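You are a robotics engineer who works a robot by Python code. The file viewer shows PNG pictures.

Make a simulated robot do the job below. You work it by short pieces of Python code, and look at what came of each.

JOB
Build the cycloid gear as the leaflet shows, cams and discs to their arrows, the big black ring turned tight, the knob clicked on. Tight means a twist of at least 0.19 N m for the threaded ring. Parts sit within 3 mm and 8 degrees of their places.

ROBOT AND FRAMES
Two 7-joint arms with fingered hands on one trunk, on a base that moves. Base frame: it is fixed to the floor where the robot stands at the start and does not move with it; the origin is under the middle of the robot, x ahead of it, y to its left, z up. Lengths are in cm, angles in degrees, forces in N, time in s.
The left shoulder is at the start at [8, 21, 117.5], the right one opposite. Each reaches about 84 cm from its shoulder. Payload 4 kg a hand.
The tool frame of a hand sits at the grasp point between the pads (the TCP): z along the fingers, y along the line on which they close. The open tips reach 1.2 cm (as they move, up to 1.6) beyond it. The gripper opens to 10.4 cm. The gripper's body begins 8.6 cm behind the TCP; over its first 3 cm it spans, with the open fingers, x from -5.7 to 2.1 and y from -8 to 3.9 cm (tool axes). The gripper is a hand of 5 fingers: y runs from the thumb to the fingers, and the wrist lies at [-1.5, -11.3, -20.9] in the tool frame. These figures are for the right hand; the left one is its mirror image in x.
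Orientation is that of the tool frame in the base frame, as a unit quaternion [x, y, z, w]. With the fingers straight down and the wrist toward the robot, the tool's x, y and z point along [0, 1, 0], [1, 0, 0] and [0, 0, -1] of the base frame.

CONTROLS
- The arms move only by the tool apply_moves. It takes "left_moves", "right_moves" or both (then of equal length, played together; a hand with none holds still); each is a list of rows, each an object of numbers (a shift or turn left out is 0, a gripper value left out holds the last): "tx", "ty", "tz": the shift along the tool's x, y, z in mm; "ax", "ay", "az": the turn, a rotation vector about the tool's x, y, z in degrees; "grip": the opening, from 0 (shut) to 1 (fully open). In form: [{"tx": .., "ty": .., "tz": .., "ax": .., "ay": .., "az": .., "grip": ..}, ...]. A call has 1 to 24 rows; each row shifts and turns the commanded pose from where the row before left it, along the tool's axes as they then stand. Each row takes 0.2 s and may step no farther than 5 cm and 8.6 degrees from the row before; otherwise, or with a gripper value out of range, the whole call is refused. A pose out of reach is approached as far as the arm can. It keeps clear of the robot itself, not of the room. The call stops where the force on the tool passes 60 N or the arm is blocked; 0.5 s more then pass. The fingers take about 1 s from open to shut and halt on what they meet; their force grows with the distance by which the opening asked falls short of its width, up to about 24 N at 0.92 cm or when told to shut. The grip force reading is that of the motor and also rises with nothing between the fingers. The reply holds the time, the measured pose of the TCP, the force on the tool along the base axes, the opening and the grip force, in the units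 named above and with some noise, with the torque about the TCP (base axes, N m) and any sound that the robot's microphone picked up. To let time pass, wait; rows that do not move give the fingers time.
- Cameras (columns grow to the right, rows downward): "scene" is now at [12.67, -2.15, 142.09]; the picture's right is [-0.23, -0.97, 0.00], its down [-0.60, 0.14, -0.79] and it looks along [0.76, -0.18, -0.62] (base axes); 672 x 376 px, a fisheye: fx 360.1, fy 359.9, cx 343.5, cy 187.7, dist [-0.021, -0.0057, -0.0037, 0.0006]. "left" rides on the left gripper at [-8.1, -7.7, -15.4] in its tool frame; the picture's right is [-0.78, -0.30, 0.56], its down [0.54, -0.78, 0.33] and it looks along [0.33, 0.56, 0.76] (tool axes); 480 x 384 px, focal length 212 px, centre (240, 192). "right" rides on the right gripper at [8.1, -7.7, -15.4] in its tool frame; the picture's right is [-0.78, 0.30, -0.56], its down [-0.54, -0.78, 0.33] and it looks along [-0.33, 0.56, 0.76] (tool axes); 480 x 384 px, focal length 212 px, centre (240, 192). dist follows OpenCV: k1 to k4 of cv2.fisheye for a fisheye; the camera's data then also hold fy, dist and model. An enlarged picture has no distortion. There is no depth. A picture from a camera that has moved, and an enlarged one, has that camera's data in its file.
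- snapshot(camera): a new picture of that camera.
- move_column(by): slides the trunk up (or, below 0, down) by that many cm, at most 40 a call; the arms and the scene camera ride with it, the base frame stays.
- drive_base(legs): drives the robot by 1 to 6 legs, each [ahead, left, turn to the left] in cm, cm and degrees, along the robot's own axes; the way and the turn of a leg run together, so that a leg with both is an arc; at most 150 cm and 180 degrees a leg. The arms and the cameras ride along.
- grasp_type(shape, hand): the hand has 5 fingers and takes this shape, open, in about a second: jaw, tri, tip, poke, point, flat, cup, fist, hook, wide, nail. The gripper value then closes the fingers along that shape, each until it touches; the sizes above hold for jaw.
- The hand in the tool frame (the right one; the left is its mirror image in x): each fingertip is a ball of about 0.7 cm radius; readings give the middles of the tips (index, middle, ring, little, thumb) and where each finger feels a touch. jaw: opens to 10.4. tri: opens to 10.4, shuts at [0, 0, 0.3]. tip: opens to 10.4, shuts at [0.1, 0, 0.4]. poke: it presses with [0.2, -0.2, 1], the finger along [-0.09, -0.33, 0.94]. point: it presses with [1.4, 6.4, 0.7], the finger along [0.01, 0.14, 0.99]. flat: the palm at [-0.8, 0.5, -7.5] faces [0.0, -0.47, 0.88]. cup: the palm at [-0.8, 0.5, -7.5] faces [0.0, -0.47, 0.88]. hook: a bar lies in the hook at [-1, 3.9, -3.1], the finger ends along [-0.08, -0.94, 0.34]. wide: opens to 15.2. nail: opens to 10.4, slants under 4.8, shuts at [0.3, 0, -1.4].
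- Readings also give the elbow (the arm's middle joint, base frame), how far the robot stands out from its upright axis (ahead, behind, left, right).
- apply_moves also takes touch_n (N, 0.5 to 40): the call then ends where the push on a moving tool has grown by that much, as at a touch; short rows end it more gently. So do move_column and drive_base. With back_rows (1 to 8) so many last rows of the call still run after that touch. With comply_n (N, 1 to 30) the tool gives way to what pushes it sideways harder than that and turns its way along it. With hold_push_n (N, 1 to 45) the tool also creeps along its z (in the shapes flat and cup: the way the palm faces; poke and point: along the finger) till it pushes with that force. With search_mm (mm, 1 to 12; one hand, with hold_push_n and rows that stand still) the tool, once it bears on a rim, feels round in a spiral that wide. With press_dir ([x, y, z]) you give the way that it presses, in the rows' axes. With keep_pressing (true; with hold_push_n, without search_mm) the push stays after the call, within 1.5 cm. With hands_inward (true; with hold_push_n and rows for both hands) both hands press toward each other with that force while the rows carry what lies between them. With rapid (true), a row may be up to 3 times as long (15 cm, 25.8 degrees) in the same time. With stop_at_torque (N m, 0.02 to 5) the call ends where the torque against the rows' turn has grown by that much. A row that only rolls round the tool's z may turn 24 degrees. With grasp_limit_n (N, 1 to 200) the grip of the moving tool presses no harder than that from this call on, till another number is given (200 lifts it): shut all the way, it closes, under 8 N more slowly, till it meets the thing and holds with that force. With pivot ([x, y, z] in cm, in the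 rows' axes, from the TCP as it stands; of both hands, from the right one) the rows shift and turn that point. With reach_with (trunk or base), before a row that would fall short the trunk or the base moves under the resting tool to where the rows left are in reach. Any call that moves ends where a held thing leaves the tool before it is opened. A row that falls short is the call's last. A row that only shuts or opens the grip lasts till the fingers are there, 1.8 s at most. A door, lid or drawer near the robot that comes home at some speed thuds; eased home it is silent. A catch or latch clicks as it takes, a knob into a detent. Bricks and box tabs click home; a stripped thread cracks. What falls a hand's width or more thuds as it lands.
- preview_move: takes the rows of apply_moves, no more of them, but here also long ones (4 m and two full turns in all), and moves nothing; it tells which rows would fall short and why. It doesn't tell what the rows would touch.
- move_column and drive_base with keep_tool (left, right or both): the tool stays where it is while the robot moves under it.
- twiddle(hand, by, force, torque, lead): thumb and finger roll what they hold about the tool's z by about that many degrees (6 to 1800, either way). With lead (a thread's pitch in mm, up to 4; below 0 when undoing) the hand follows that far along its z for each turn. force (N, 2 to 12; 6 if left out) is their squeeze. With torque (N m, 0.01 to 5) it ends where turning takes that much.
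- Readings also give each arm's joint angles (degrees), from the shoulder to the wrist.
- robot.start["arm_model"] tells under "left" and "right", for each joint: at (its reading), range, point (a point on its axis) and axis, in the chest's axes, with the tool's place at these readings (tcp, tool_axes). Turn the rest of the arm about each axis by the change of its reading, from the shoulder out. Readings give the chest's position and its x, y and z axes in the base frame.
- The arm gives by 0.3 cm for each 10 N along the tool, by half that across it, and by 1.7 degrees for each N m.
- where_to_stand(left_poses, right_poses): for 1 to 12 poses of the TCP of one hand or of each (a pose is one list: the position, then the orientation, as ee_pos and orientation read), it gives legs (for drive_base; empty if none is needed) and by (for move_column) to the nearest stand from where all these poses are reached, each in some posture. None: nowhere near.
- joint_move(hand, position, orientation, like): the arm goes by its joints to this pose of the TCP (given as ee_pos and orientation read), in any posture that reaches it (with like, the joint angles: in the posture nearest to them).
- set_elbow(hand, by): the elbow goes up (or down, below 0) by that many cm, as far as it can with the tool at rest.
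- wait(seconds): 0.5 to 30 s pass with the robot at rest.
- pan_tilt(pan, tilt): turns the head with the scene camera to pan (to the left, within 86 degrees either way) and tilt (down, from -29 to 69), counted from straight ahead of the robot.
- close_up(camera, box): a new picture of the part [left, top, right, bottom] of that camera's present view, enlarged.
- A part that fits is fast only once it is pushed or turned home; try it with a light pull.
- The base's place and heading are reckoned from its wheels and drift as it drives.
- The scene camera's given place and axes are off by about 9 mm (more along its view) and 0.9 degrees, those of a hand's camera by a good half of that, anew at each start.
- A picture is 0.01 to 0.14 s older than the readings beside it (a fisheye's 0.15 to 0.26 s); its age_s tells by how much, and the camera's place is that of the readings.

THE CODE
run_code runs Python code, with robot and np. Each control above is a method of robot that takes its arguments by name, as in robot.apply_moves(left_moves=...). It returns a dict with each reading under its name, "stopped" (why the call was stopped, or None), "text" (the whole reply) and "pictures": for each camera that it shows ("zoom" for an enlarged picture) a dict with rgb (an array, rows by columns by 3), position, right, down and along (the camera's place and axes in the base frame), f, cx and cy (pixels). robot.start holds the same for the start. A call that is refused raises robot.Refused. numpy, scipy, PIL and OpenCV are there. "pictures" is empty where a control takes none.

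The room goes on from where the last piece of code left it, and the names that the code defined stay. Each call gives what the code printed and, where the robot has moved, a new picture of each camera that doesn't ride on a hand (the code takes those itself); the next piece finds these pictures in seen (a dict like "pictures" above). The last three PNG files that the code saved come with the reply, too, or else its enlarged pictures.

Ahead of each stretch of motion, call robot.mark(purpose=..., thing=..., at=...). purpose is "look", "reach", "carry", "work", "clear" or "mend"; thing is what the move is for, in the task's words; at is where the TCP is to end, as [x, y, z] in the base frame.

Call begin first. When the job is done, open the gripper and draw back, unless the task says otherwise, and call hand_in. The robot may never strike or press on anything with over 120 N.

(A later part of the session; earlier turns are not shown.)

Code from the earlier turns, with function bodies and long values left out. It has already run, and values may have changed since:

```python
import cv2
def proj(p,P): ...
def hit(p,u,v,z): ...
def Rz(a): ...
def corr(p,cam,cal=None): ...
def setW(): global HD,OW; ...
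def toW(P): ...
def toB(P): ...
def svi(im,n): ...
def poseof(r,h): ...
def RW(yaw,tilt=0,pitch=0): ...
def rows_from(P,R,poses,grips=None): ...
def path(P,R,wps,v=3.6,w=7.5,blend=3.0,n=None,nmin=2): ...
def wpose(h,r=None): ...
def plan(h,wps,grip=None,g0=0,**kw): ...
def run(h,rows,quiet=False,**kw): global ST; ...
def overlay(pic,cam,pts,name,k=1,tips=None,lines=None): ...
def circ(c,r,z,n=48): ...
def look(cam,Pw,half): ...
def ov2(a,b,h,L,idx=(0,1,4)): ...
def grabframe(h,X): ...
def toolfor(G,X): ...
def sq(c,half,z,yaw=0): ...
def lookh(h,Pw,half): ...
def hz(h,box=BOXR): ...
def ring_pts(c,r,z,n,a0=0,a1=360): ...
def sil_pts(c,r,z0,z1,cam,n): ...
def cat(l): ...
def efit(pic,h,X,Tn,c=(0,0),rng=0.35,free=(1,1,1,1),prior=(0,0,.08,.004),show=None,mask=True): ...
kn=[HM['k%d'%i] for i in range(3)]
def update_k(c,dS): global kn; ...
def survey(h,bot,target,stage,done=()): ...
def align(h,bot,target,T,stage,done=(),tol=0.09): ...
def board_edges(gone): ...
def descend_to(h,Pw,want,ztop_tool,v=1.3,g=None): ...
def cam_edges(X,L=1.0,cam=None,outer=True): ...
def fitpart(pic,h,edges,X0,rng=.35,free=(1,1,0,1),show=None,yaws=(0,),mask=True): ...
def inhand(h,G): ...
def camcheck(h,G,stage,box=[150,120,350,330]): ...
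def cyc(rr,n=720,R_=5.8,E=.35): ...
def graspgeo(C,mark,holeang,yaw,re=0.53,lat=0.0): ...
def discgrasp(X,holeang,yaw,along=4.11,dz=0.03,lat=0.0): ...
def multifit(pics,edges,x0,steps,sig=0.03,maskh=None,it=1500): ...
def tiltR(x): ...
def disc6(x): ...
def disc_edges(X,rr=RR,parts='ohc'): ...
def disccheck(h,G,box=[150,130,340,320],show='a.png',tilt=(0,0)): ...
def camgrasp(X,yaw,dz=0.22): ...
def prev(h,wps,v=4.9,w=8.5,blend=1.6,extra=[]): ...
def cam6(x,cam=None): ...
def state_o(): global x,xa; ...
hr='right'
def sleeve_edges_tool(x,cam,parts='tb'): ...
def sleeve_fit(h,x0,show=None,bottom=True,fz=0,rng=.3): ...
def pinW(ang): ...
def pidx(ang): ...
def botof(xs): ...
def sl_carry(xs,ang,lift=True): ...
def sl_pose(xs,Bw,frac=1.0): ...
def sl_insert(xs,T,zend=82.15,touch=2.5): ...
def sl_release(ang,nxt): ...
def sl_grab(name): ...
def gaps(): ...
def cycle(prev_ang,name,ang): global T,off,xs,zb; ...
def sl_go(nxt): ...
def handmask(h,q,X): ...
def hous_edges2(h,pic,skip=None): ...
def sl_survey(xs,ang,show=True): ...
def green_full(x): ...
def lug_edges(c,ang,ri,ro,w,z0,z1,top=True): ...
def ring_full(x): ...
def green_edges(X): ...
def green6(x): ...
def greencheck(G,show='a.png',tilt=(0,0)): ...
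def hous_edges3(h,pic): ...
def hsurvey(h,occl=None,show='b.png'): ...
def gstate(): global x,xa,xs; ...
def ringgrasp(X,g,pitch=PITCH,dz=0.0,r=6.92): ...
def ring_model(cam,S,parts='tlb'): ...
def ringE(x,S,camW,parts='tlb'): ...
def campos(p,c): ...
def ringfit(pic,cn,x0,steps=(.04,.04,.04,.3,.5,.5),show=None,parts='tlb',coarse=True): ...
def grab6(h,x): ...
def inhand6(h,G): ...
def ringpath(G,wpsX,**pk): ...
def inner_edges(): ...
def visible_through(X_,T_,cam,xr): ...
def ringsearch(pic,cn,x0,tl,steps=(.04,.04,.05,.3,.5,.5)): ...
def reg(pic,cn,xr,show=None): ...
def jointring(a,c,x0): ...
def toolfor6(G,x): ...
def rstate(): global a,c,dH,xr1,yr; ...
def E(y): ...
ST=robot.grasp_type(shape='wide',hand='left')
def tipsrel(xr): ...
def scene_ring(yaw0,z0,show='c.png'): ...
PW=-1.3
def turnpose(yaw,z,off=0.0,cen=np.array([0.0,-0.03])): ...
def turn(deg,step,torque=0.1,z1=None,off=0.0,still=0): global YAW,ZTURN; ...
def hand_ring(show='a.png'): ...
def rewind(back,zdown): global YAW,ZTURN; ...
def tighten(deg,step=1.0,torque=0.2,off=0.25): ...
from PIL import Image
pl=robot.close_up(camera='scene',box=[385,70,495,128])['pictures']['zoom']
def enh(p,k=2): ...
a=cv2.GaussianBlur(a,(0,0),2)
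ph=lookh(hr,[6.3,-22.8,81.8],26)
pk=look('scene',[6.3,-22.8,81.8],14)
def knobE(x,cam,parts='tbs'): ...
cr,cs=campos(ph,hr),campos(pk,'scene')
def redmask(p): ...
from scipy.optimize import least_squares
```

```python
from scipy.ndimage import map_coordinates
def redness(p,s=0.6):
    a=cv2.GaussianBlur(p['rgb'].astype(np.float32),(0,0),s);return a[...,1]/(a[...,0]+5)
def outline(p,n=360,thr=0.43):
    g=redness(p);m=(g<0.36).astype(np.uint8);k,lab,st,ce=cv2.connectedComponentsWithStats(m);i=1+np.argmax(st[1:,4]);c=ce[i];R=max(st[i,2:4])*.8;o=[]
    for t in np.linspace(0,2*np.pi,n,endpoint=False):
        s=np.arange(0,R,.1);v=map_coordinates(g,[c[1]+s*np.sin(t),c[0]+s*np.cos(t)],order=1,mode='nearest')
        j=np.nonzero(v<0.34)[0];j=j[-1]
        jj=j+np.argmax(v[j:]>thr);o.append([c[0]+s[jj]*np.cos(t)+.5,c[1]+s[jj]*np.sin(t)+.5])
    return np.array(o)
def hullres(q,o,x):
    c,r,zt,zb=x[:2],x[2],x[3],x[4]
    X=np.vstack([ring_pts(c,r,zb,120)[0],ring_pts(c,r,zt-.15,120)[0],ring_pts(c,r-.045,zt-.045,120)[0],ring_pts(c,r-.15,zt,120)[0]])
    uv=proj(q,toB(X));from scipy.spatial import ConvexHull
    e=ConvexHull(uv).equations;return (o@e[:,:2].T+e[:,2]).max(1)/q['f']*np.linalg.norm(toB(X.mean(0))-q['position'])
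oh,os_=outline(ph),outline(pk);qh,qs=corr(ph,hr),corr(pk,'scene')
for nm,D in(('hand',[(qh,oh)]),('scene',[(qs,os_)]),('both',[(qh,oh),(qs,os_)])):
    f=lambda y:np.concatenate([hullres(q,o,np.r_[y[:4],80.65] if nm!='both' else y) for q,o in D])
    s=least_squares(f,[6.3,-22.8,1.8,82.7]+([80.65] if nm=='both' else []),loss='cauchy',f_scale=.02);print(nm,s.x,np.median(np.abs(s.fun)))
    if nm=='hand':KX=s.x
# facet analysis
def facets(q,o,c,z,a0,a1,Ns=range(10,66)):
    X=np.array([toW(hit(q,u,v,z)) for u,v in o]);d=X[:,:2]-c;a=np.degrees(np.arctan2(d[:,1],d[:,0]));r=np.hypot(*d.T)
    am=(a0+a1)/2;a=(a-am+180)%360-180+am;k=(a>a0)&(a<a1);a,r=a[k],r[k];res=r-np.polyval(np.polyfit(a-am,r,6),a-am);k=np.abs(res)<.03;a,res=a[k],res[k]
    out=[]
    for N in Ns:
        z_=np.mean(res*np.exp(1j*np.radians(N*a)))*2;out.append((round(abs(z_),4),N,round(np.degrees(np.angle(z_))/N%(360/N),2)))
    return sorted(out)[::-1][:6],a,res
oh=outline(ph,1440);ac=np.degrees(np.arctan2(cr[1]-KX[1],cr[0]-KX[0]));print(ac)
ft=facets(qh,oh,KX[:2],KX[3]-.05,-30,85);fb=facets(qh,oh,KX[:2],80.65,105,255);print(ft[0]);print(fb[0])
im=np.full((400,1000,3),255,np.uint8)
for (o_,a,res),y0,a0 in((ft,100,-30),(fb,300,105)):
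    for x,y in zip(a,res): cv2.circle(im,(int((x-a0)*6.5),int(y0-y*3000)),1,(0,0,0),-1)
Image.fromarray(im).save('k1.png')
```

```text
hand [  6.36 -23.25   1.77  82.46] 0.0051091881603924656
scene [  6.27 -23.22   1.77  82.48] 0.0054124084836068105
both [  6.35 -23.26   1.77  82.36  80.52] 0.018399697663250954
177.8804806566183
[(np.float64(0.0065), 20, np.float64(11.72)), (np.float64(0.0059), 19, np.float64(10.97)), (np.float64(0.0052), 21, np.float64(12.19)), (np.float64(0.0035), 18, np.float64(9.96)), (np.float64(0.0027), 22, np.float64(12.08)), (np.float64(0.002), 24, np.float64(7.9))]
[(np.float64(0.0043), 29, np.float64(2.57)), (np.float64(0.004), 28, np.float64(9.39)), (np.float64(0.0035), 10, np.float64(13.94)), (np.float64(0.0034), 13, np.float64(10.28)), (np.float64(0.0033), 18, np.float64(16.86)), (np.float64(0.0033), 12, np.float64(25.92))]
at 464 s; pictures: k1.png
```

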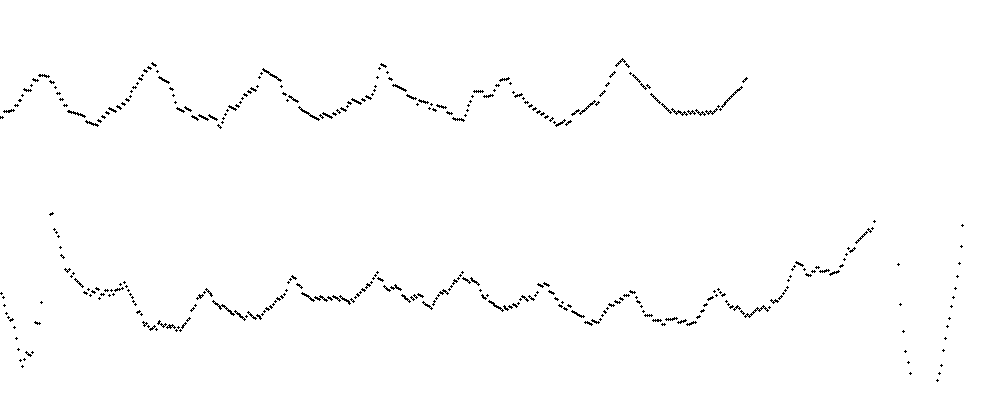

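```python
ph2=lookh(hr,[6.3,-23.2,81.8],50);q2=corr(ph2,hr)
L=[circ(KX[:2],KX[2],80.65),circ(KX[:2],KX[2],KX[3])]
pegs=[(6.3,-20.0),(6.3,-25.45)]
# pegs from the scene close-up
for uv in((222,345),(627,345),(431,343)): print(toW(hit(qs,*uv,80.65)))
overlay(ph2,hr,None,'a.png',2,None,L)
P,R=poseof(ST,'left');print(wpose('left'),PW)
WL=[(toB([-0.05,0.1,86.55]),RW(21.5,0,PW)),(toB([0.2,0.4,91.0]),RW(22,0,PW)),(toB([4,14,93.5]),RW(14,0,0)),(toB([3,29,95]),RW(0,0,0))]
rows=plan('left',WL,blend=1.5);print(len(rows));print(robot.preview_move(left_moves=rows)['text'])
for p_,r_ in path(P,R,WL,blend=1.5): print(toW(p_), round(np.degrees(np.arctan2(*(Rz(HD).T@r_[:,1])[1::-1])),1))
```

```text
[  7.   -20.06  80.65]
[  6.98 -31.12  80.65]
[  7.06 -25.78  80.65]
(array([-0.09,  0.06, 86.25]), np.float64(18.69), np.float64(-0.2), np.float64(1.29)) -1.3
12
every row is in reach
left fingertips at the last pose, as now bent (base frame): [[100.0, 20.1, 95.3], [100.6, 21.7, 95.2], [101.0, 23.3, 95.6], [101.1, 24.9, 97.6], [86.6, 24.5, 95.5]]
[-0.05  0.1  86.64] 21.5
[ 0.11  0.29 89.33] 21.8
[ 0.67  2.09 91.31] 21.0
[ 1.59  5.37 91.91] 19.1
[ 2.51  8.65 92.52] 17.1
[ 3.42 11.93 93.12] 15.2
[ 3.91 15.27 93.63] 12.8
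[ 3.69 18.7  93.97] 9.6
[ 3.46 22.13 94.31] 6.4
[ 3.23 25.57 94.66] 3.2
[ 3.08 27.86 94.89] 1.1
[ 3. 29. 95.] 0.0
at 464 s; pictures: scene, a.png
```

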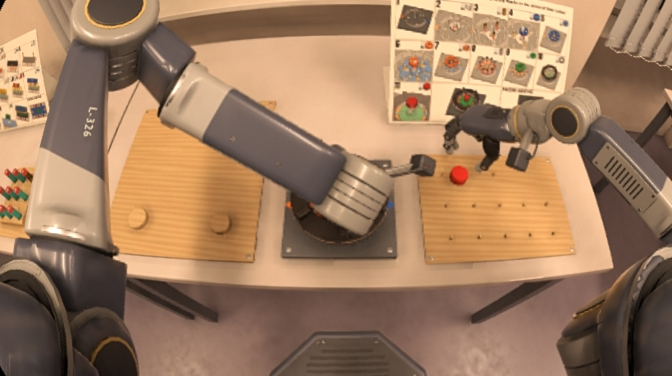

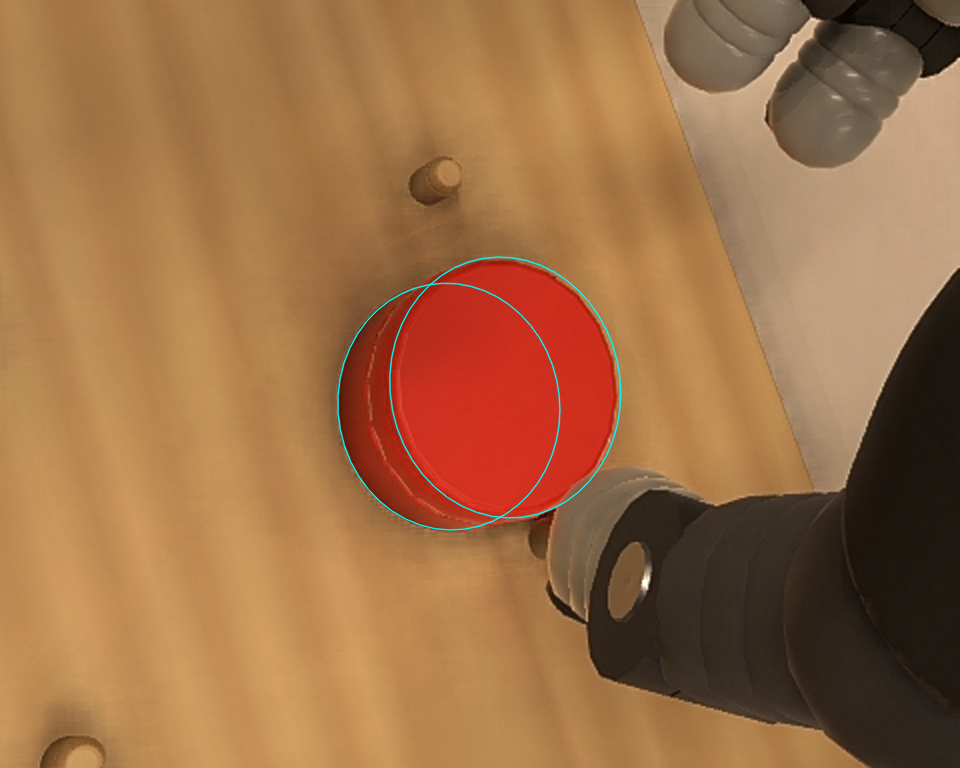

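```python
robot.mark(purpose='clear',thing='big black ring',at=[float(x) for x in toB([3,29,95])])
P,R=poseof(ST,'left')
first=[(toB([-0.06,0.05,86.3]),RW(20.5,0,PW)),(toB([-0.04,0.05,86.6]),RW(22.5,0,PW))]
rest=path(*first[-1],[(toB([0.1,0.2,91.2]),RW(22.5,0,PW)),(toB([4,14,93.5]),RW(14,0,0)),(toB([3,29,95]),RW(0,0,0))],blend=1.5)
rows=rows_from(P,R,first+rest);pv=robot.preview_move(left_moves=rows)['text'];print(pv)
if pv.startswith('every'): run('left',rows)
b=look('scene',[0,0,85.5],42)
Image.fromarray(b['rgb']).save('b.png')
```

```text
every row is in reach
left fingertips at the last pose, as now bent (base frame): [[100.0, 20.1, 95.3], [100.6, 21.7, 95.2], [101.0, 23.3, 95.6], [101.1, 24.9, 97.6], [86.6, 24.5, 95.5]]
left [ 3.3  29.07 94.98] -0.33 -0.25 -0.05 F [-0.1  1.3 -0.6] M [-0.01, -0.02, 0.0] w 12.77 gf 0.0 stop None t 468.4
   | left joints allow a turn about the tool's z of: [200.0, -130.0]
at 468 s; pictures: scene, b.png
```

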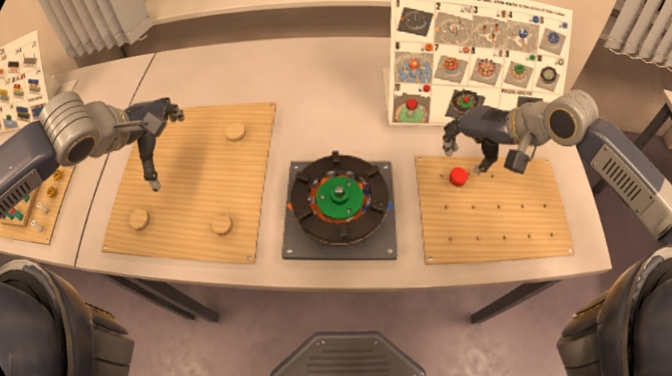

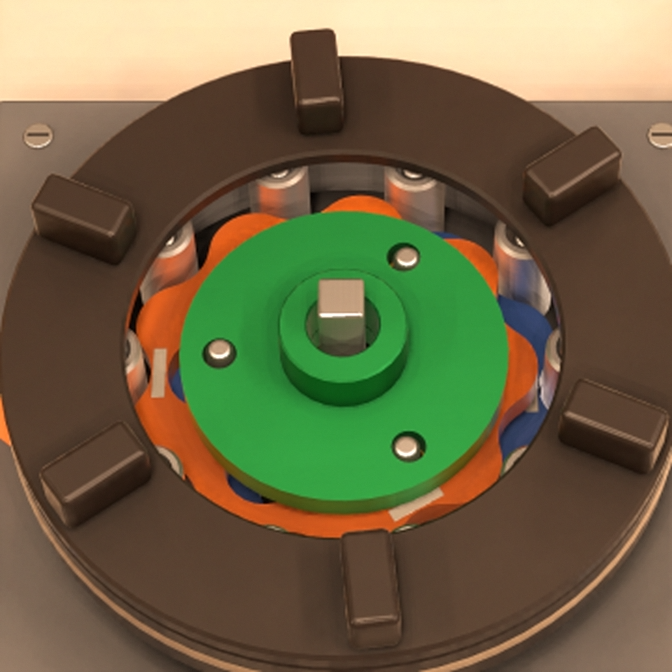

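```python
kc=np.array([6.34,-23.24]);YG=25
Rg=RW(YG);Pg=toB(np.r_[kc,82.1])-Rg@np.array([0.06,0.08,0])
wps=[(Pg+[0,0,2.2],Rg),(Pg,Rg)]
rows=plan(hr,wps,v=2.0,w=7,blend=1.0);pv=robot.preview_move(right_moves=rows)['text'];print(len(rows),pv)
# the carry too
P,R=poseof(ST,hr)
print(prev(hr,wps+[(toB([6.3,-23,91]),RW(35)),(toB([0,0,91]),RW(67.4)),(toB([0,0,87.9]),RW(67.4))]))
if pv.startswith('every'):
    robot.mark(purpose='reach',thing='red knob',at=[float(x) for x in Pg])
    run(hr,rows)
    a=hz(hr,[185,165,305,285]);b=look('scene',[6.3,-23.2,81.8],14)
    ov2(a,b,hr,[circ(kc,1.77,80.65),circ(kc,1.77,82.46)])
```

```text
6 every row is in reach
right fingertips at the last pose, as now bent (base frame): [[85.7, -27.3, 81.6], [85.9, -29.0, 81.6], [82.6, -31.3, 87.6], [82.6, -32.4, 88.2], [79.9, -29.2, 81.7]]
(6, 'every row is in reach')
right [  6.35 -23.28  82.12] 25.11 0.06 0.25 F [ 0.8 -1.   0. ] M [0.0, 0.0, 0.01] w 4.42 gf 0.0 stop None t 469.9
   | right joints allow a turn about the tool's z of: [90.0, -180.0]
at 470 s; pictures: scene, a.png, b.png
```

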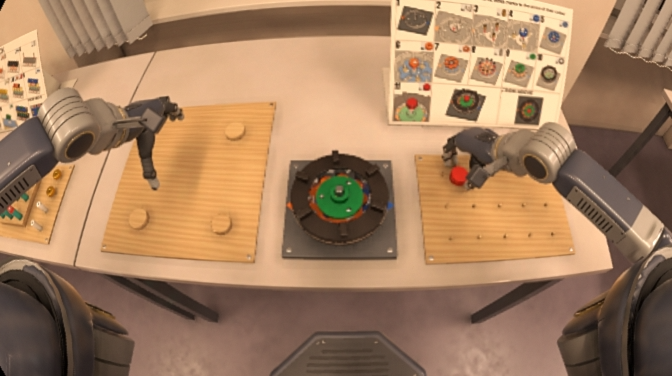

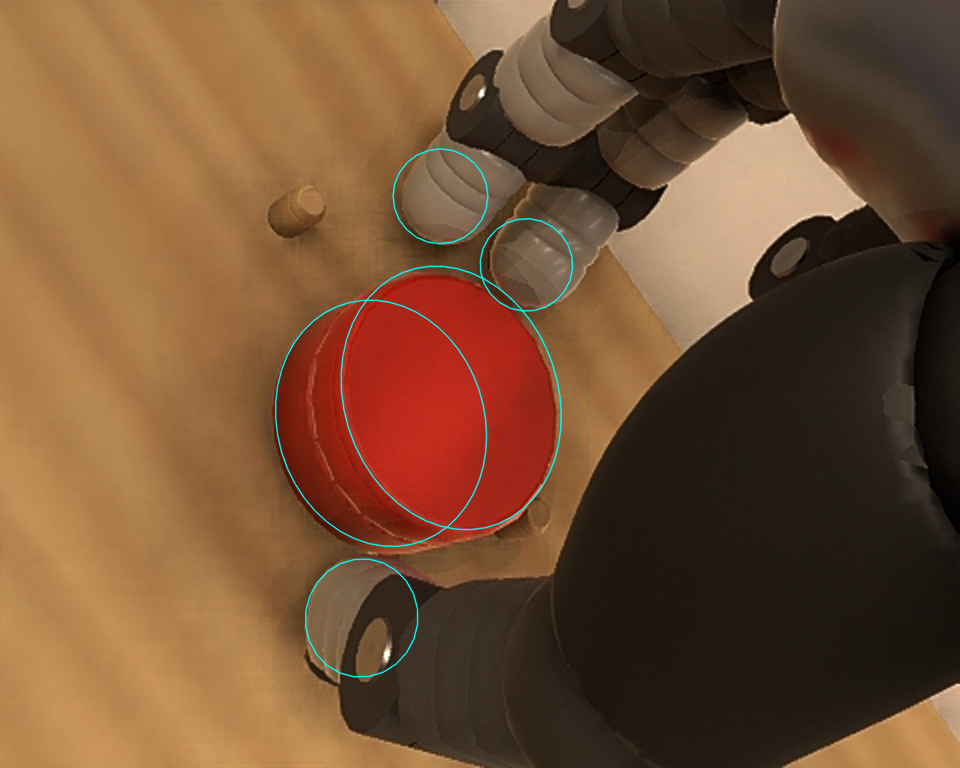

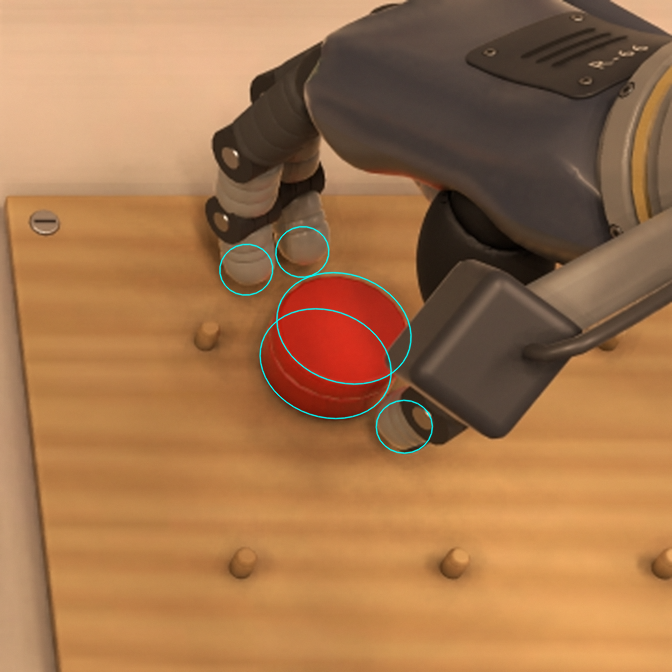

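```python
BK=[200,185,270,255]
def knobfit(pic,cam,x0,free=(1,1,1),show=None,r=1.77,H=1.81):
    """x=(u,v,zbottom); level knob"""
    q=corr(pic,cam);o=outline(pic,360);x0=np.array(x0,float);fr=np.nonzero(free)[0]
    def full(y): x=x0.copy();x[fr]=y;return x
    f=lambda y:hullres(q,o,[*full(y)[:2],r,full(y)[2]+H,full(y)[2]])
    s=least_squares(f,x0[fr],loss='cauchy',f_scale=.06);s=least_squares(f,s.x,loss='cauchy',f_scale=.015);x=full(s.x)
    if show: overlay(pic,cam,None,show,2,None,[circ(x[:2],r,x[2]),circ(x[:2],r,x[2]+H)])
    return x,round(float(np.mean(np.abs(s.fun)<.025)),2)
a=hz(hr,BK);print('before',knobfit(a,hr,[*kc,80.65]),knobfit(a,hr,[*kc,80.65],(1,1,0)))
robot.mark(purpose='reach',thing='red knob',at=[float(x) for x in Pg])
run(hr,[dict(grip=0.0)],grasp_limit_n=7.5)
print(ST['right_fingertips'],ST.get('right_touch'))
a=hz(hr,BK);x,s=knobfit(a,hr,[*kc,80.65],show='a.png');print('after',x,s,knobfit(a,hr,[*kc,80.65],(1,1,0)))
q=corr(a,hr);o=outline(a,1440);ac=np.degrees(np.arctan2(*(campos(a,hr)[:2]-x[:2])[::-1]));print(ac)
print(facets(q,o,x[:2],x[2]+1.76,ac+110,ac+250)[0],facets(q,o,x[:2],x[2],ac-60,ac+50)[0])
```

```text
before (array([  6.22, -23.25,  80.73]), 0.89) (array([  6.27, -23.28,  80.65]), 0.87)
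right [  6.41 -23.3   82.15] 25.11 0.06 0.25 F [ 0.6 -0.7 -0.2] M [0.03, -0.01, 0.01] w 3.14 gf 7.1 stop None t 471.4
   | left_mean force: [-0.11, -0.1, -0.12]
   | right_mean force: [0.09, 0.01, 0.13]
   | right_touch: [[0.75, 1.72, 0.34], [-0.62, 1.74, 0.35], -, -, [0.12, -1.74, 0.19]]
   | right joints allow a turn about the tool's z of: [90.0, -180.0]
[[0.72, 2.19, 0.39], [-0.9, 2.11, 0.43], [-2.54, -0.74, -6.09], [-3.49, -0.78, -6.73], [0.03, -2.28, 0.27]] [[0.75, 1.72, 0.34], [-0.62, 1.74, 0.35], None, None, [0.12, -1.74, 0.19]]
after [  6.41 -23.17  80.79] 0.81 (array([  6.52, -23.2 ,  80.65]), 0.6)
160.21699779382948
[(np.float64(0.0075), 20, np.float64(9.8)), (np.float64(0.0067), 21, np.float64(8.37)), (np.float64(0.0053), 19, np.float64(11.29)), (np.float64(0.0036), 22, np.float64(7.0)), (np.float64(0.0017), 18, np.float64(12.42)), (np.float64(0.0016), 40, np.float64(0.57))] [(np.float64(0.0067), 10, np.float64(21.45)), (np.float64(0.0051), 11, np.float64(1.58)), (np.float64(0.0038), 29, np.float64(11.81)), (np.float64(0.0033), 28, np.float64(6.97)), (np.float64(0.0032), 30, np.float64(4.38)), (np.float64(0.0031), 15, np.float64(4.35))]
at 471 s; pictures: scene, a.png
```

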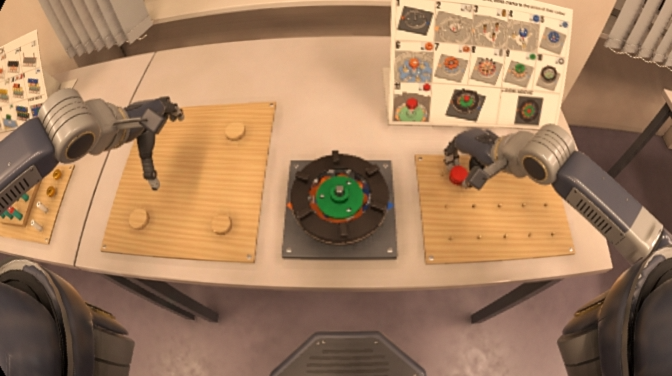

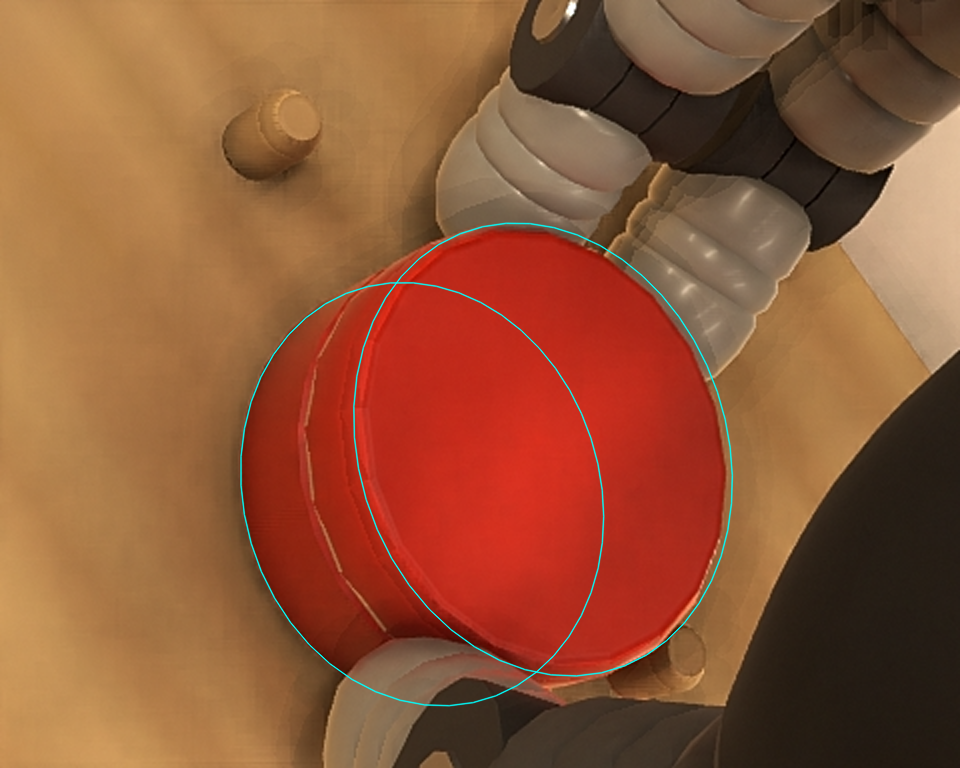

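```python
GK=grabframe(hr,np.array([6.41,-23.17,80.78,45.7]));print(GK[0])
Pt,Rt=toolfor(GK,np.array([0,0,88.75,90.0]))
P,R=poseof(ST,hr)
wps=[(P+[0,0,3.0],R),(toB([5.2,-19,91.3]),RW(36)),(toB([0.6,-2.2,91.6]),RW(66)),(Pt,Rt)]
rows=plan(hr,wps,v=2.8,w=6,blend=3.0);pv=robot.preview_move(right_moves=rows)['text'];print(len(rows),pv)
for p_,r_ in path(P,R,wps,v=2.8,w=6,blend=3.0): print(toW(p_))
if pv.startswith('every'):
    robot.mark(purpose='carry',thing='red knob',at=[float(x) for x in Pt])
    run(hr,rows)
    print(ST['right_fingertips'],ST.get('right_touch'))
    a=hz(hr,[160,150,310,290]);b=look('scene',[0,0,87],24)
    X=inhand(hr,GK);print(X)
    ov2(a,b,hr,[circ(X[:2],1.77,X[2]),circ(X[:2],1.77,X[2]+1.81),sq([0,0],.55,87.66),circ((-.09,0),4.08,85.08),circ((-.09,0),1.51,86.47)])
```

```text
[0.11 0.05 1.37]
13 every row is in reach
right fingertips at the last pose, as now bent (base frame): [[83.4, -2.4, 89.5], [84.8, -3.5, 89.5], [84.4, -6.7, 96.0], [85.2, -7.4, 96.6], [81.5, -6.5, 89.6]]
[  6.41 -23.3   83.24]
[  6.34 -23.03  84.98]
[  5.93 -21.59  87.59]
[  5.48 -20.    89.72]
[  4.93 -17.99  91.02]
[  4.24 -15.5   91.36]
[  3.52 -12.86  91.41]
[  2.8  -10.22  91.46]
[ 2.07 -7.58 91.5 ]
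[ 1.34 -4.89 91.55]
[ 0.57 -2.04 91.26]
[ 0.27 -0.82 90.63]
[ 0.09 -0.09 90.12]
right [ 0.19  0.19 89.91] 69.04 0.04 0.11 F [ 0.   0.  -0.3] M [0.0, -0.02, 0.03] w 3.02 gf 7.5 stop None t 474.6
   | right_touch: [[0.76, 1.76, 0.48], [-0.5, 1.8, 0.43], -, -, [-0.01, -1.73, 0.34]]
   | right joints allow a turn about the tool's z of: [150.0, -180.0]
[[0.87, 2.18, 0.34], [-0.9, 2.11, 0.43], [-2.41, -0.54, -6.64], [-3.72, -0.52, -7.1], [-0.09, -2.3, 0.32]] [[0.76, 1.76, 0.48], [-0.5, 1.8, 0.43], None, None, [-0.01, -1.73, 0.34]]
[ 0.11  0.27 88.54 89.63]
at 475 s; pictures: scene, a.png, b.png
```

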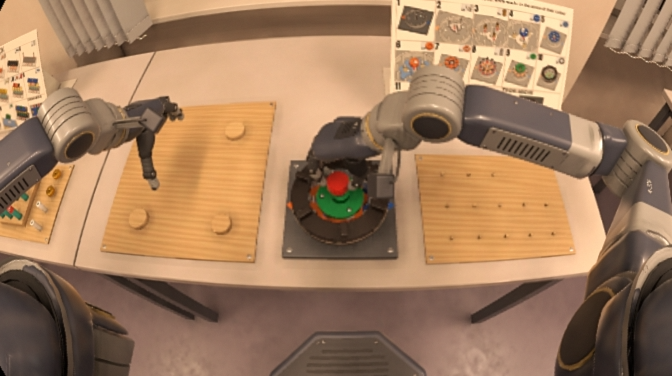

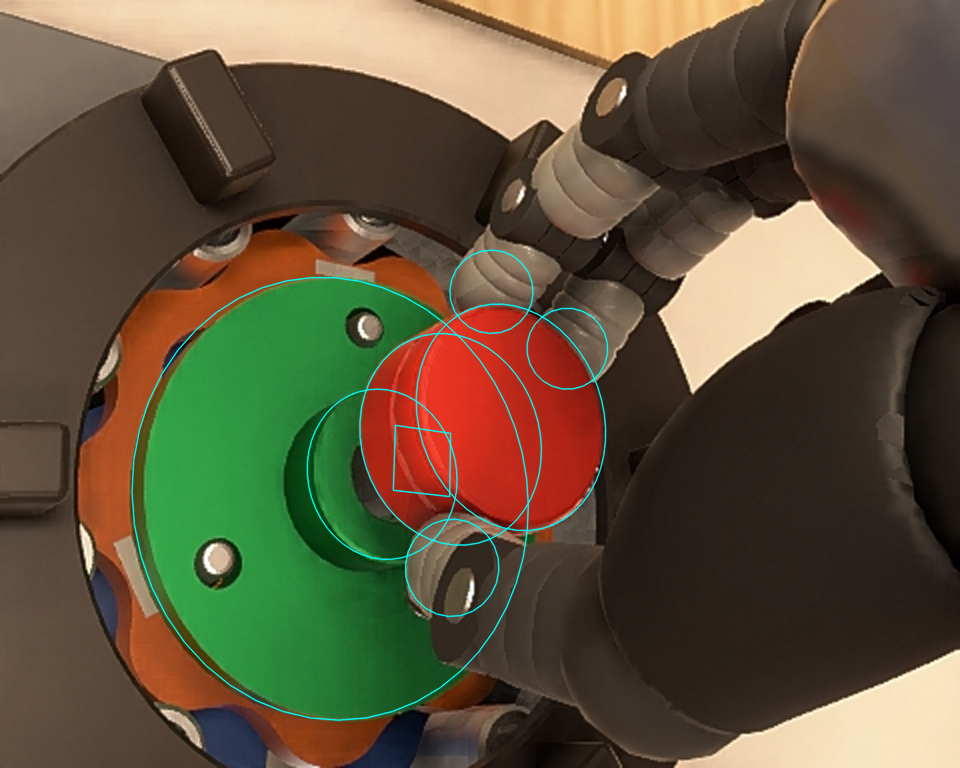

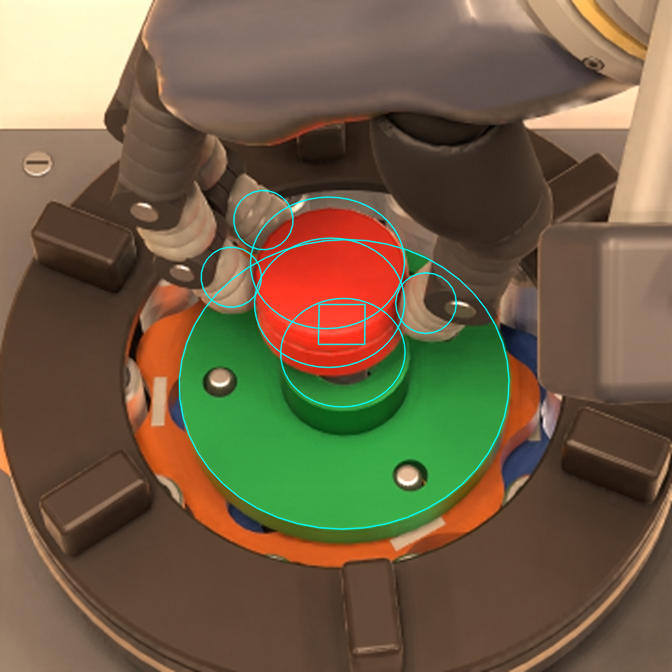

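```python
def plateE(pic,cam,X):
    q=corr(pic,cam);cp=campos(pic,cam)
    l=[ring_pts(p_,.24,p_[2],14) for p_ in kn]+[ring_pts((-0.09,0),4.08,85.08,120),ring_pts((-0.09,0),1.51,86.47,48)]
    Xs,T=cat(l);uv=proj(q,toB(Xs)).astype(int);H,W=pic['rgb'].shape[:2]
    g=pic['rgb'].astype(float);green=((g[...,1]>1.25*g[...,0])&(g[...,1]>1.25*g[...,2])).astype(np.uint8)
    near=cv2.dilate(green,np.ones((15,15),np.uint8));red=cv2.dilate((redness(pic)<.3).astype(np.uint8),np.ones((13,13),np.uint8))
    ok=np.array([0<=u<W and 0<=v<H and near[v,u]>0 and red[v,u]==0 for u,v in uv])
    # drop points behind the fingers
    P,R=poseof(ST,hr)
    for i in(0,1,4):
        for dz in np.arange(0,7,.5):
            t=np.array(ST['right_fingertips'][i]);c=toW(P+R@(t+[0,np.sign(t[1])*dz*.25,-dz]));d=Xs-cp;d/=np.linalg.norm(d,axis=1)[:,None]
            ok&=np.linalg.norm(np.cross(c-cp,d),axis=1)>1.0+dz*.12
    return Xs[ok],T[ok]
def redoutline(p,n=360):
    a=cv2.GaussianBlur(p['rgb'].astype(np.float32),(0,0),.6);g=a[...,1]/(a[...,0]+5);m=cv2.morphologyEx((g<0.31).astype(np.uint8),cv2.MORPH_CLOSE,np.ones((5,5),np.uint8));m=cv2.morphologyEx(m,cv2.MORPH_OPEN,np.ones((5,5),np.uint8))
    k,lab,st,ce=cv2.connectedComponentsWithStats(m);i=1+np.argmax(st[1:,4]);c=ce[i];R=max(st[i,2:4])*.8;o=[];M=(lab==i).astype(np.float32);D=a[...,0]-1.6*a[...,1]
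    for t in np.linspace(0,2*np.pi,n,endpoint=False):
        s=np.arange(0,R,.1);co=[c[1]+s*np.sin(t),c[0]+s*np.cos(t)];j=np.nonzero(map_coordinates(M,co,order=1)>.5)[0][-1];v=map_coordinates(D,co,order=1,mode='nearest')
        lo,hi=max(j-30,0),min(j+40,len(s)-1);mid=(v[lo]+v[hi])/2;jj=lo+np.argmax(v[lo:hi+1]<mid);o.append([c[0]+s[jj]*np.cos(t)+.5,c[1]+s[jj]*np.sin(t)+.5])
    return np.array(o)
def knobrel(show=True):
    a=hz(hr,[160,160,290,290]);b=look('scene',[0,0,87],20);X=inhand(hr,GK);D=[]
    for pic,cam in((a,hr),(b,'scene')):
        d,s,n=efit(pic,cam,*plateE(pic,cam,X),rng=.3,free=(1,1,1 if cam==hr else 0,0),prior=(0,0,.3,0),mask=False)
        q=corr(pic,cam);q=dict(q);q['position']=q['position']-(toB(d[:3])-toB([0,0,0]));o=redoutline(pic);D.append((q,o))
        f=lambda y:hullres(q,o,[*y[:2],1.77,y[2]+1.81,y[2]])
        s1=least_squares(f,X[:3],loss='cauchy',f_scale=.06);s1=least_squares(f,s1.x,loss='cauchy',f_scale=.015)
        print(cam,'reg',d,s,n,'knob',s1.x,round(float(np.mean(np.abs(s1.fun)<.025)),2))
    f=lambda y:np.concatenate([hullres(q,o,[*y[:2],1.77,y[2]+1.81,y[2]]) for q,o in D])
    s1=least_squares(f,X[:3],loss='cauchy',f_scale=.06);s1=least_squares(f,s1.x,loss='cauchy',f_scale=.02);x=s1.x
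    print('both',x,round(float(np.mean(np.abs(s1.fun)<.03)),2),'by readings',X)
    if show:
        for (q,o),pic,nm,k in zip(D,(a,b),('a.png','b.png'),(2,1)):
            im=cv2.resize(np.ascontiguousarray(pic['rgb']),None,fx=k,fy=k,interpolation=cv2.INTER_CUBIC)
            for L in[circ(x[:2],1.77,x[2]),circ(x[:2],1.77,x[2]+1.75),circ((-.09,0),4.08,85.08),circ((-.09,0),1.51,86.47)]+[circ(p_[:2],.24,p_[2]) for p_ in kn]:
                cv2.polylines(im,[(proj(q,L)*k*16-8).astype(np.int32)],False,(0,255,255),1,cv2.LINE_AA,4)
            svi(im,nm)
    return x,D
x,D=knobrel()
a=hz(hr,BK);xx,s=knobfit(a,hr,X[:3]);q=corr(a,hr);o=redoutline(a,1440);ac=np.degrees(np.arctan2(*(campos(a,hr)[:2]-xx[:2])[::-1]));print(xx,s,ac)
print(facets(q,o,xx[:2],xx[2]+1.76,ac+110,ac+250)[0][:3],facets(q,o,xx[:2],xx[2],ac-60,ac+50)[0][:4])
```

```text
right reg [0.19 0.01 0.04 0.  ] 0.439 130 knob [-0.07  0.27 88.49] 0.81
scene reg [-0.02 -0.03 -0.   -0.  ] 0.385 127 knob [-0.01  0.24 88.37] 0.81
both [-0.11  0.24 88.55] 0.79 by readings [ 0.11  0.27 88.54 89.63]
[ 0.13  0.29 88.52] 0.8 -156.03095654895012
[(np.float64(0.0091), 20, np.float64(1.82)), (np.float64(0.0078), 21, np.float64(2.94)), (np.float64(0.0062), 19, np.float64(0.39))] [(np.float64(0.0058), 10, np.float64(30.59)), (np.float64(0.005), 11, np.float64(15.17)), (np.float64(0.0039), 12, np.float64(2.44)), (np.float64(0.0034), 16, np.float64(17.19))]
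at 475 s; pictures: a.png, b.png
```

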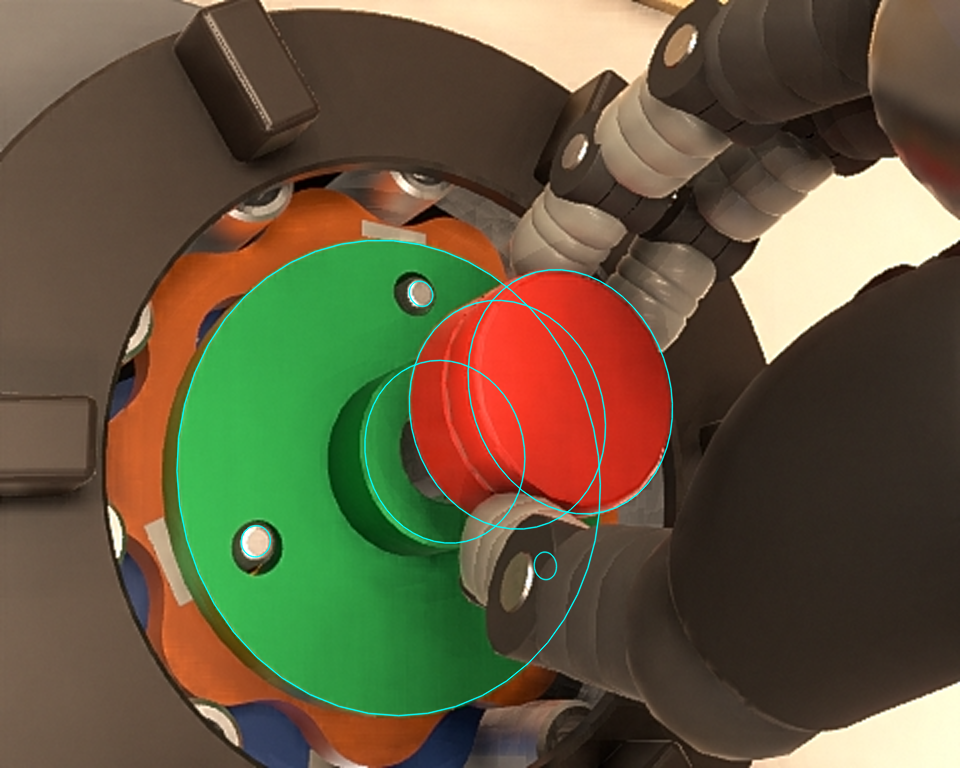

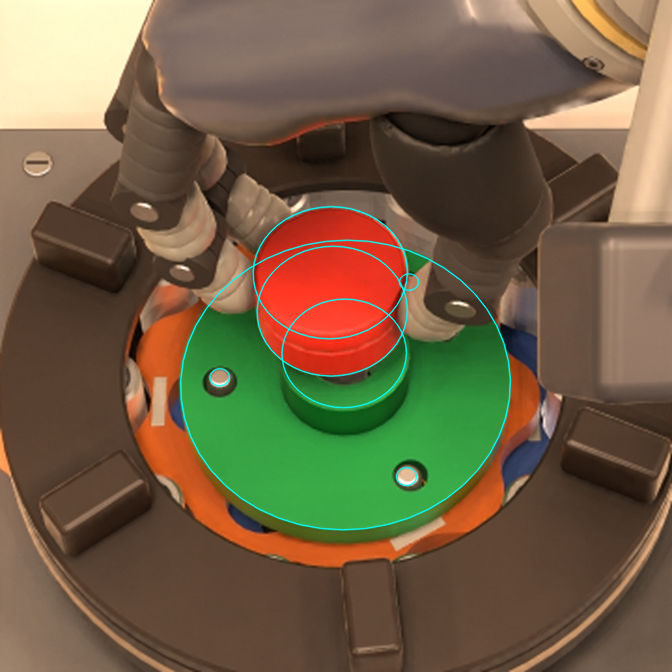

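```python
def relrows(h,steps):
    P,R=poseof(ST,h);ps=[];P2,R2=P.copy(),R.copy()
    for s in steps:
        P2=P2+Rz(HD)@np.array(s[:3],float);R2=Rz(s[3] if len(s)>3 else 0)@R2;ps.append((P2,R2))
    return rows_from(P,R,ps)
robot.mark(purpose='carry',thing='red knob',at=[float(x) for x in toB([0.1,-0.08,87.95])])
run(hr,relrows(hr,[(.05,-.15,-.25,-.8),(.03,-.10,-.25,-.7),(0,0,-.2)]+[(0,0,-.15)]*9),touch_n=3)
print(ST['right_fingertips'],ST.get('right_touch'))
x,D=knobrel()
```

```text
right [ 0.21 -0.1  87.97] 68.21 0.18 0.18 F [0.8 0.6 2.6] M [0.06, 0.0, 0.01] w 3.08 gf 7.7 stop None t 477.3
   | right_touch: [[0.74, 1.66, 0.39], [-0.68, 1.66, 0.35], -, -, [0.07, -1.77, 0.31]]
   | right joints allow a turn about the tool's z of: [150.0, -180.0]
[[0.87, 2.18, 0.34], [-0.84, 2.06, 0.31], [-2.46, -0.36, -6.54], [-3.72, -0.52, -7.1], [0.1, -2.23, 0.24]] [[0.74, 1.66, 0.39], [-0.68, 1.66, 0.35], None, None, [0.07, -1.77, 0.31]]
right reg [ 0.06  0.    0.01 -0.  ] 0.48 101 knob [ 0.02  0.   86.64] 0.71
scene reg [-0.03 -0.04  0.   -0.  ] 0.439 110 knob [ 0.08 -0.02 86.55] 0.76
both [ 0.01 -0.02 86.67] 0.73 by readings [ 0.12 -0.01 86.6  88.8 ]
at 477 s; pictures: scene, a.png, b.png
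```

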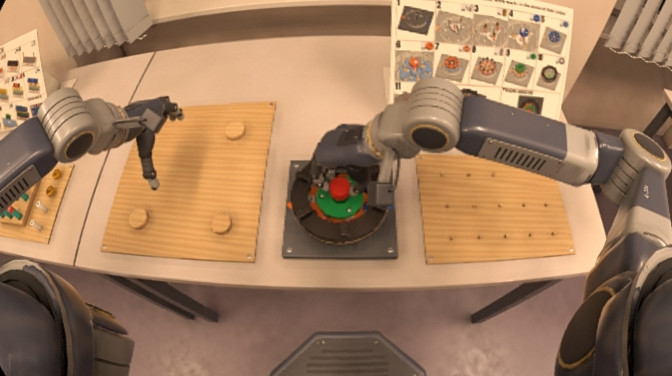

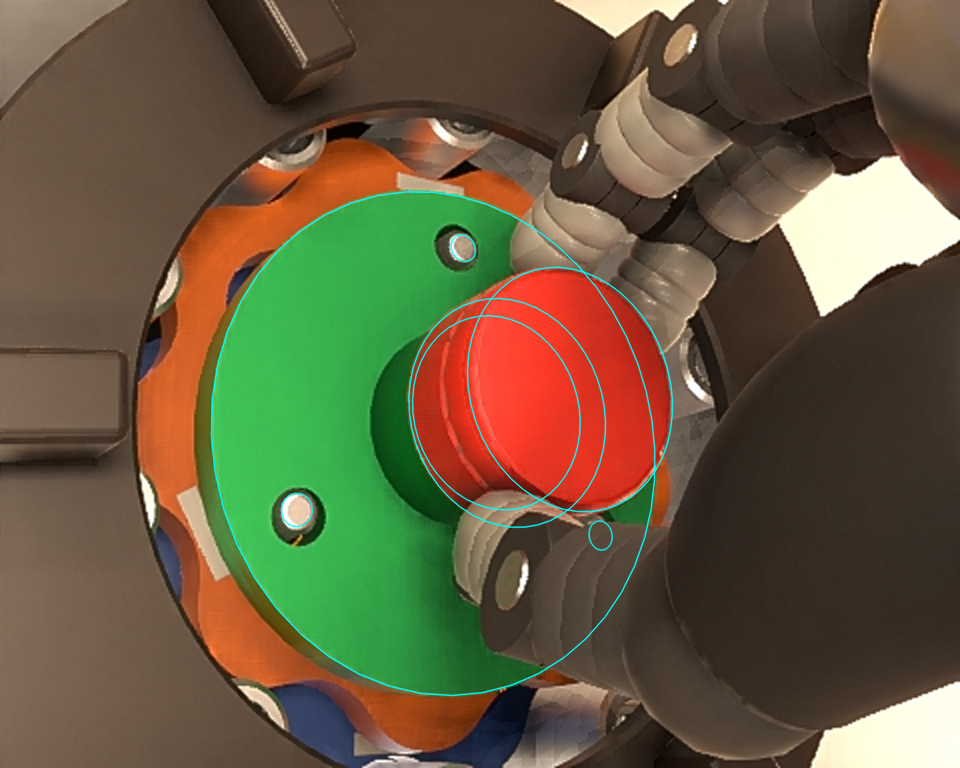

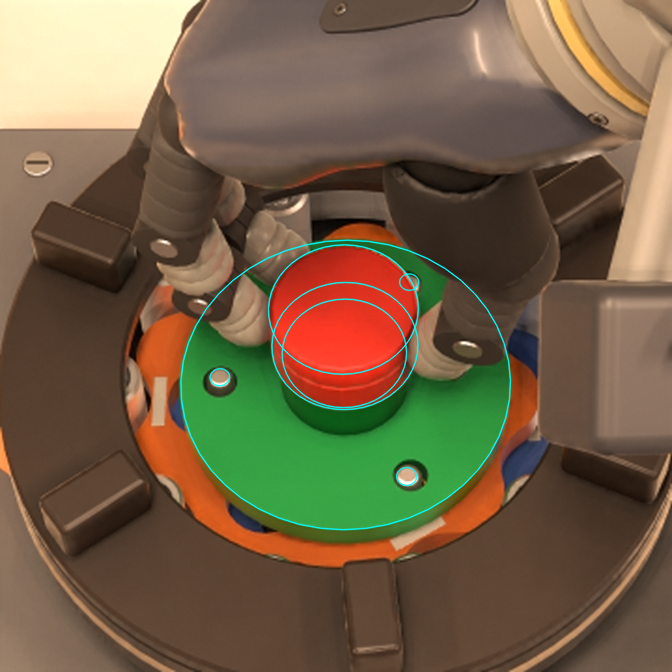

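```python
robot.mark(purpose='work',thing='red knob',at=[float(x) for x in toB([0.2,-0.1,87.8])])
rows=[dict(grip=0.0)]+relrows(hr,[(0,0,-.1)]*6)
run(hr,rows,touch_n=13,grasp_limit_n=20)
print(ST['text'])
x,D=knobrel()
```

```text
right [ 0.11 -0.11 87.83] 68.1 0.04 0.47 F [ 0.8  2.  10.9] M [0.04, 0.0, -0.02] w 2.83 gf 20.0 stop None t 479.1
   | right_touch: [[0.75, 1.79, 0.34], [-0.71, 1.65, 0.37], -, -, [-0.02, -1.76, 0.24]]
   | right joints allow a turn about the tool's z of: [150.0, -180.0]
   | heard: snap
clock: 479.1
left_ee_pos: [93.35, 22.79, 95.07]
left_orientation: [0.796, 0.606, -0.005, -0.001]
left_contact_force: [0.1, -0.5, 0.3]
left_moment: [0.0, 0.03, 0.01]
left_gripper_width: 12.77
left_finger_force: 0.1
left_shape: wide
left_fingertips: [[-0.62, 7.04, -0.45], [1.11, 7.2, -0.27], [2.63, 7.14, -0.73], [4.28, 6.82, -2.68], [0.01, -7.1, -0.49]]
left_joint angles: [81.4, 101.1, -100.5, 119.0, 67.9, -47.1, 47.8]
left_elbow: [65.39, 50.52, 123.73]
right_ee_pos: [82.76, -4.74, 87.83]
right_orientation: [0.317, 0.949, 0.004, 0.001]
right_contact_force: [0.8, 2.0, 10.9]
right_moment: [0.04, 0.0, -0.02]
right_gripper_width: 2.83
right_finger_force: 20.0
right_shape: tri
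right_fingertips: [[0.9, 2.18, 0.31], [-0.87, 2.05, 0.35], [-2.45, -0.34, -6.55], [-3.78, -0.52, -6.99], [-0.01, -2.23, 0.37]]
right_touch: [[0.75, 1.79, 0.34], [-0.71, 1.65, 0.37], -, -, [-0.02, -1.76, 0.24]]
right_joint angles: [36.9, 71.2, -96.5, 107.7, 66.3, -52.5, 6.5]
right_elbow: [62.67, -41.51, 108.17]
right joints allow a turn about the tool's z of: [150.0, -180.0]
trunk travel left (down, up): [-55.1, 28.9]
robot x, y, heading: [43.22, 4.22, -13.5]
stands out: [52.7, 27.0, 57.6, 46.0]
chest position: [43.68, 4.14, 117.55]
chest axes: [[0.9716, -0.2367, -0.0013], [0.2367, 0.9716, -0.0008], [0.0014, 0.0004, 1.0]]
head pan, tilt: [-0.1, 59.9]
heard: snap
right reg [-0.01 -0.03  0.06 -0.  ] 0.475 97 knob [ 0.01  0.05 86.59] 0.75
scene reg [-0.02 -0.02 -0.    0.  ] 0.432 112 knob [ 0.09  0.03 86.43] 0.76
both [-0.02  0.03 86.62] 0.75 by readings [ 0.02 -0.01 86.46 88.69]
at 479 s; pictures: scene, a.png, b.png
```

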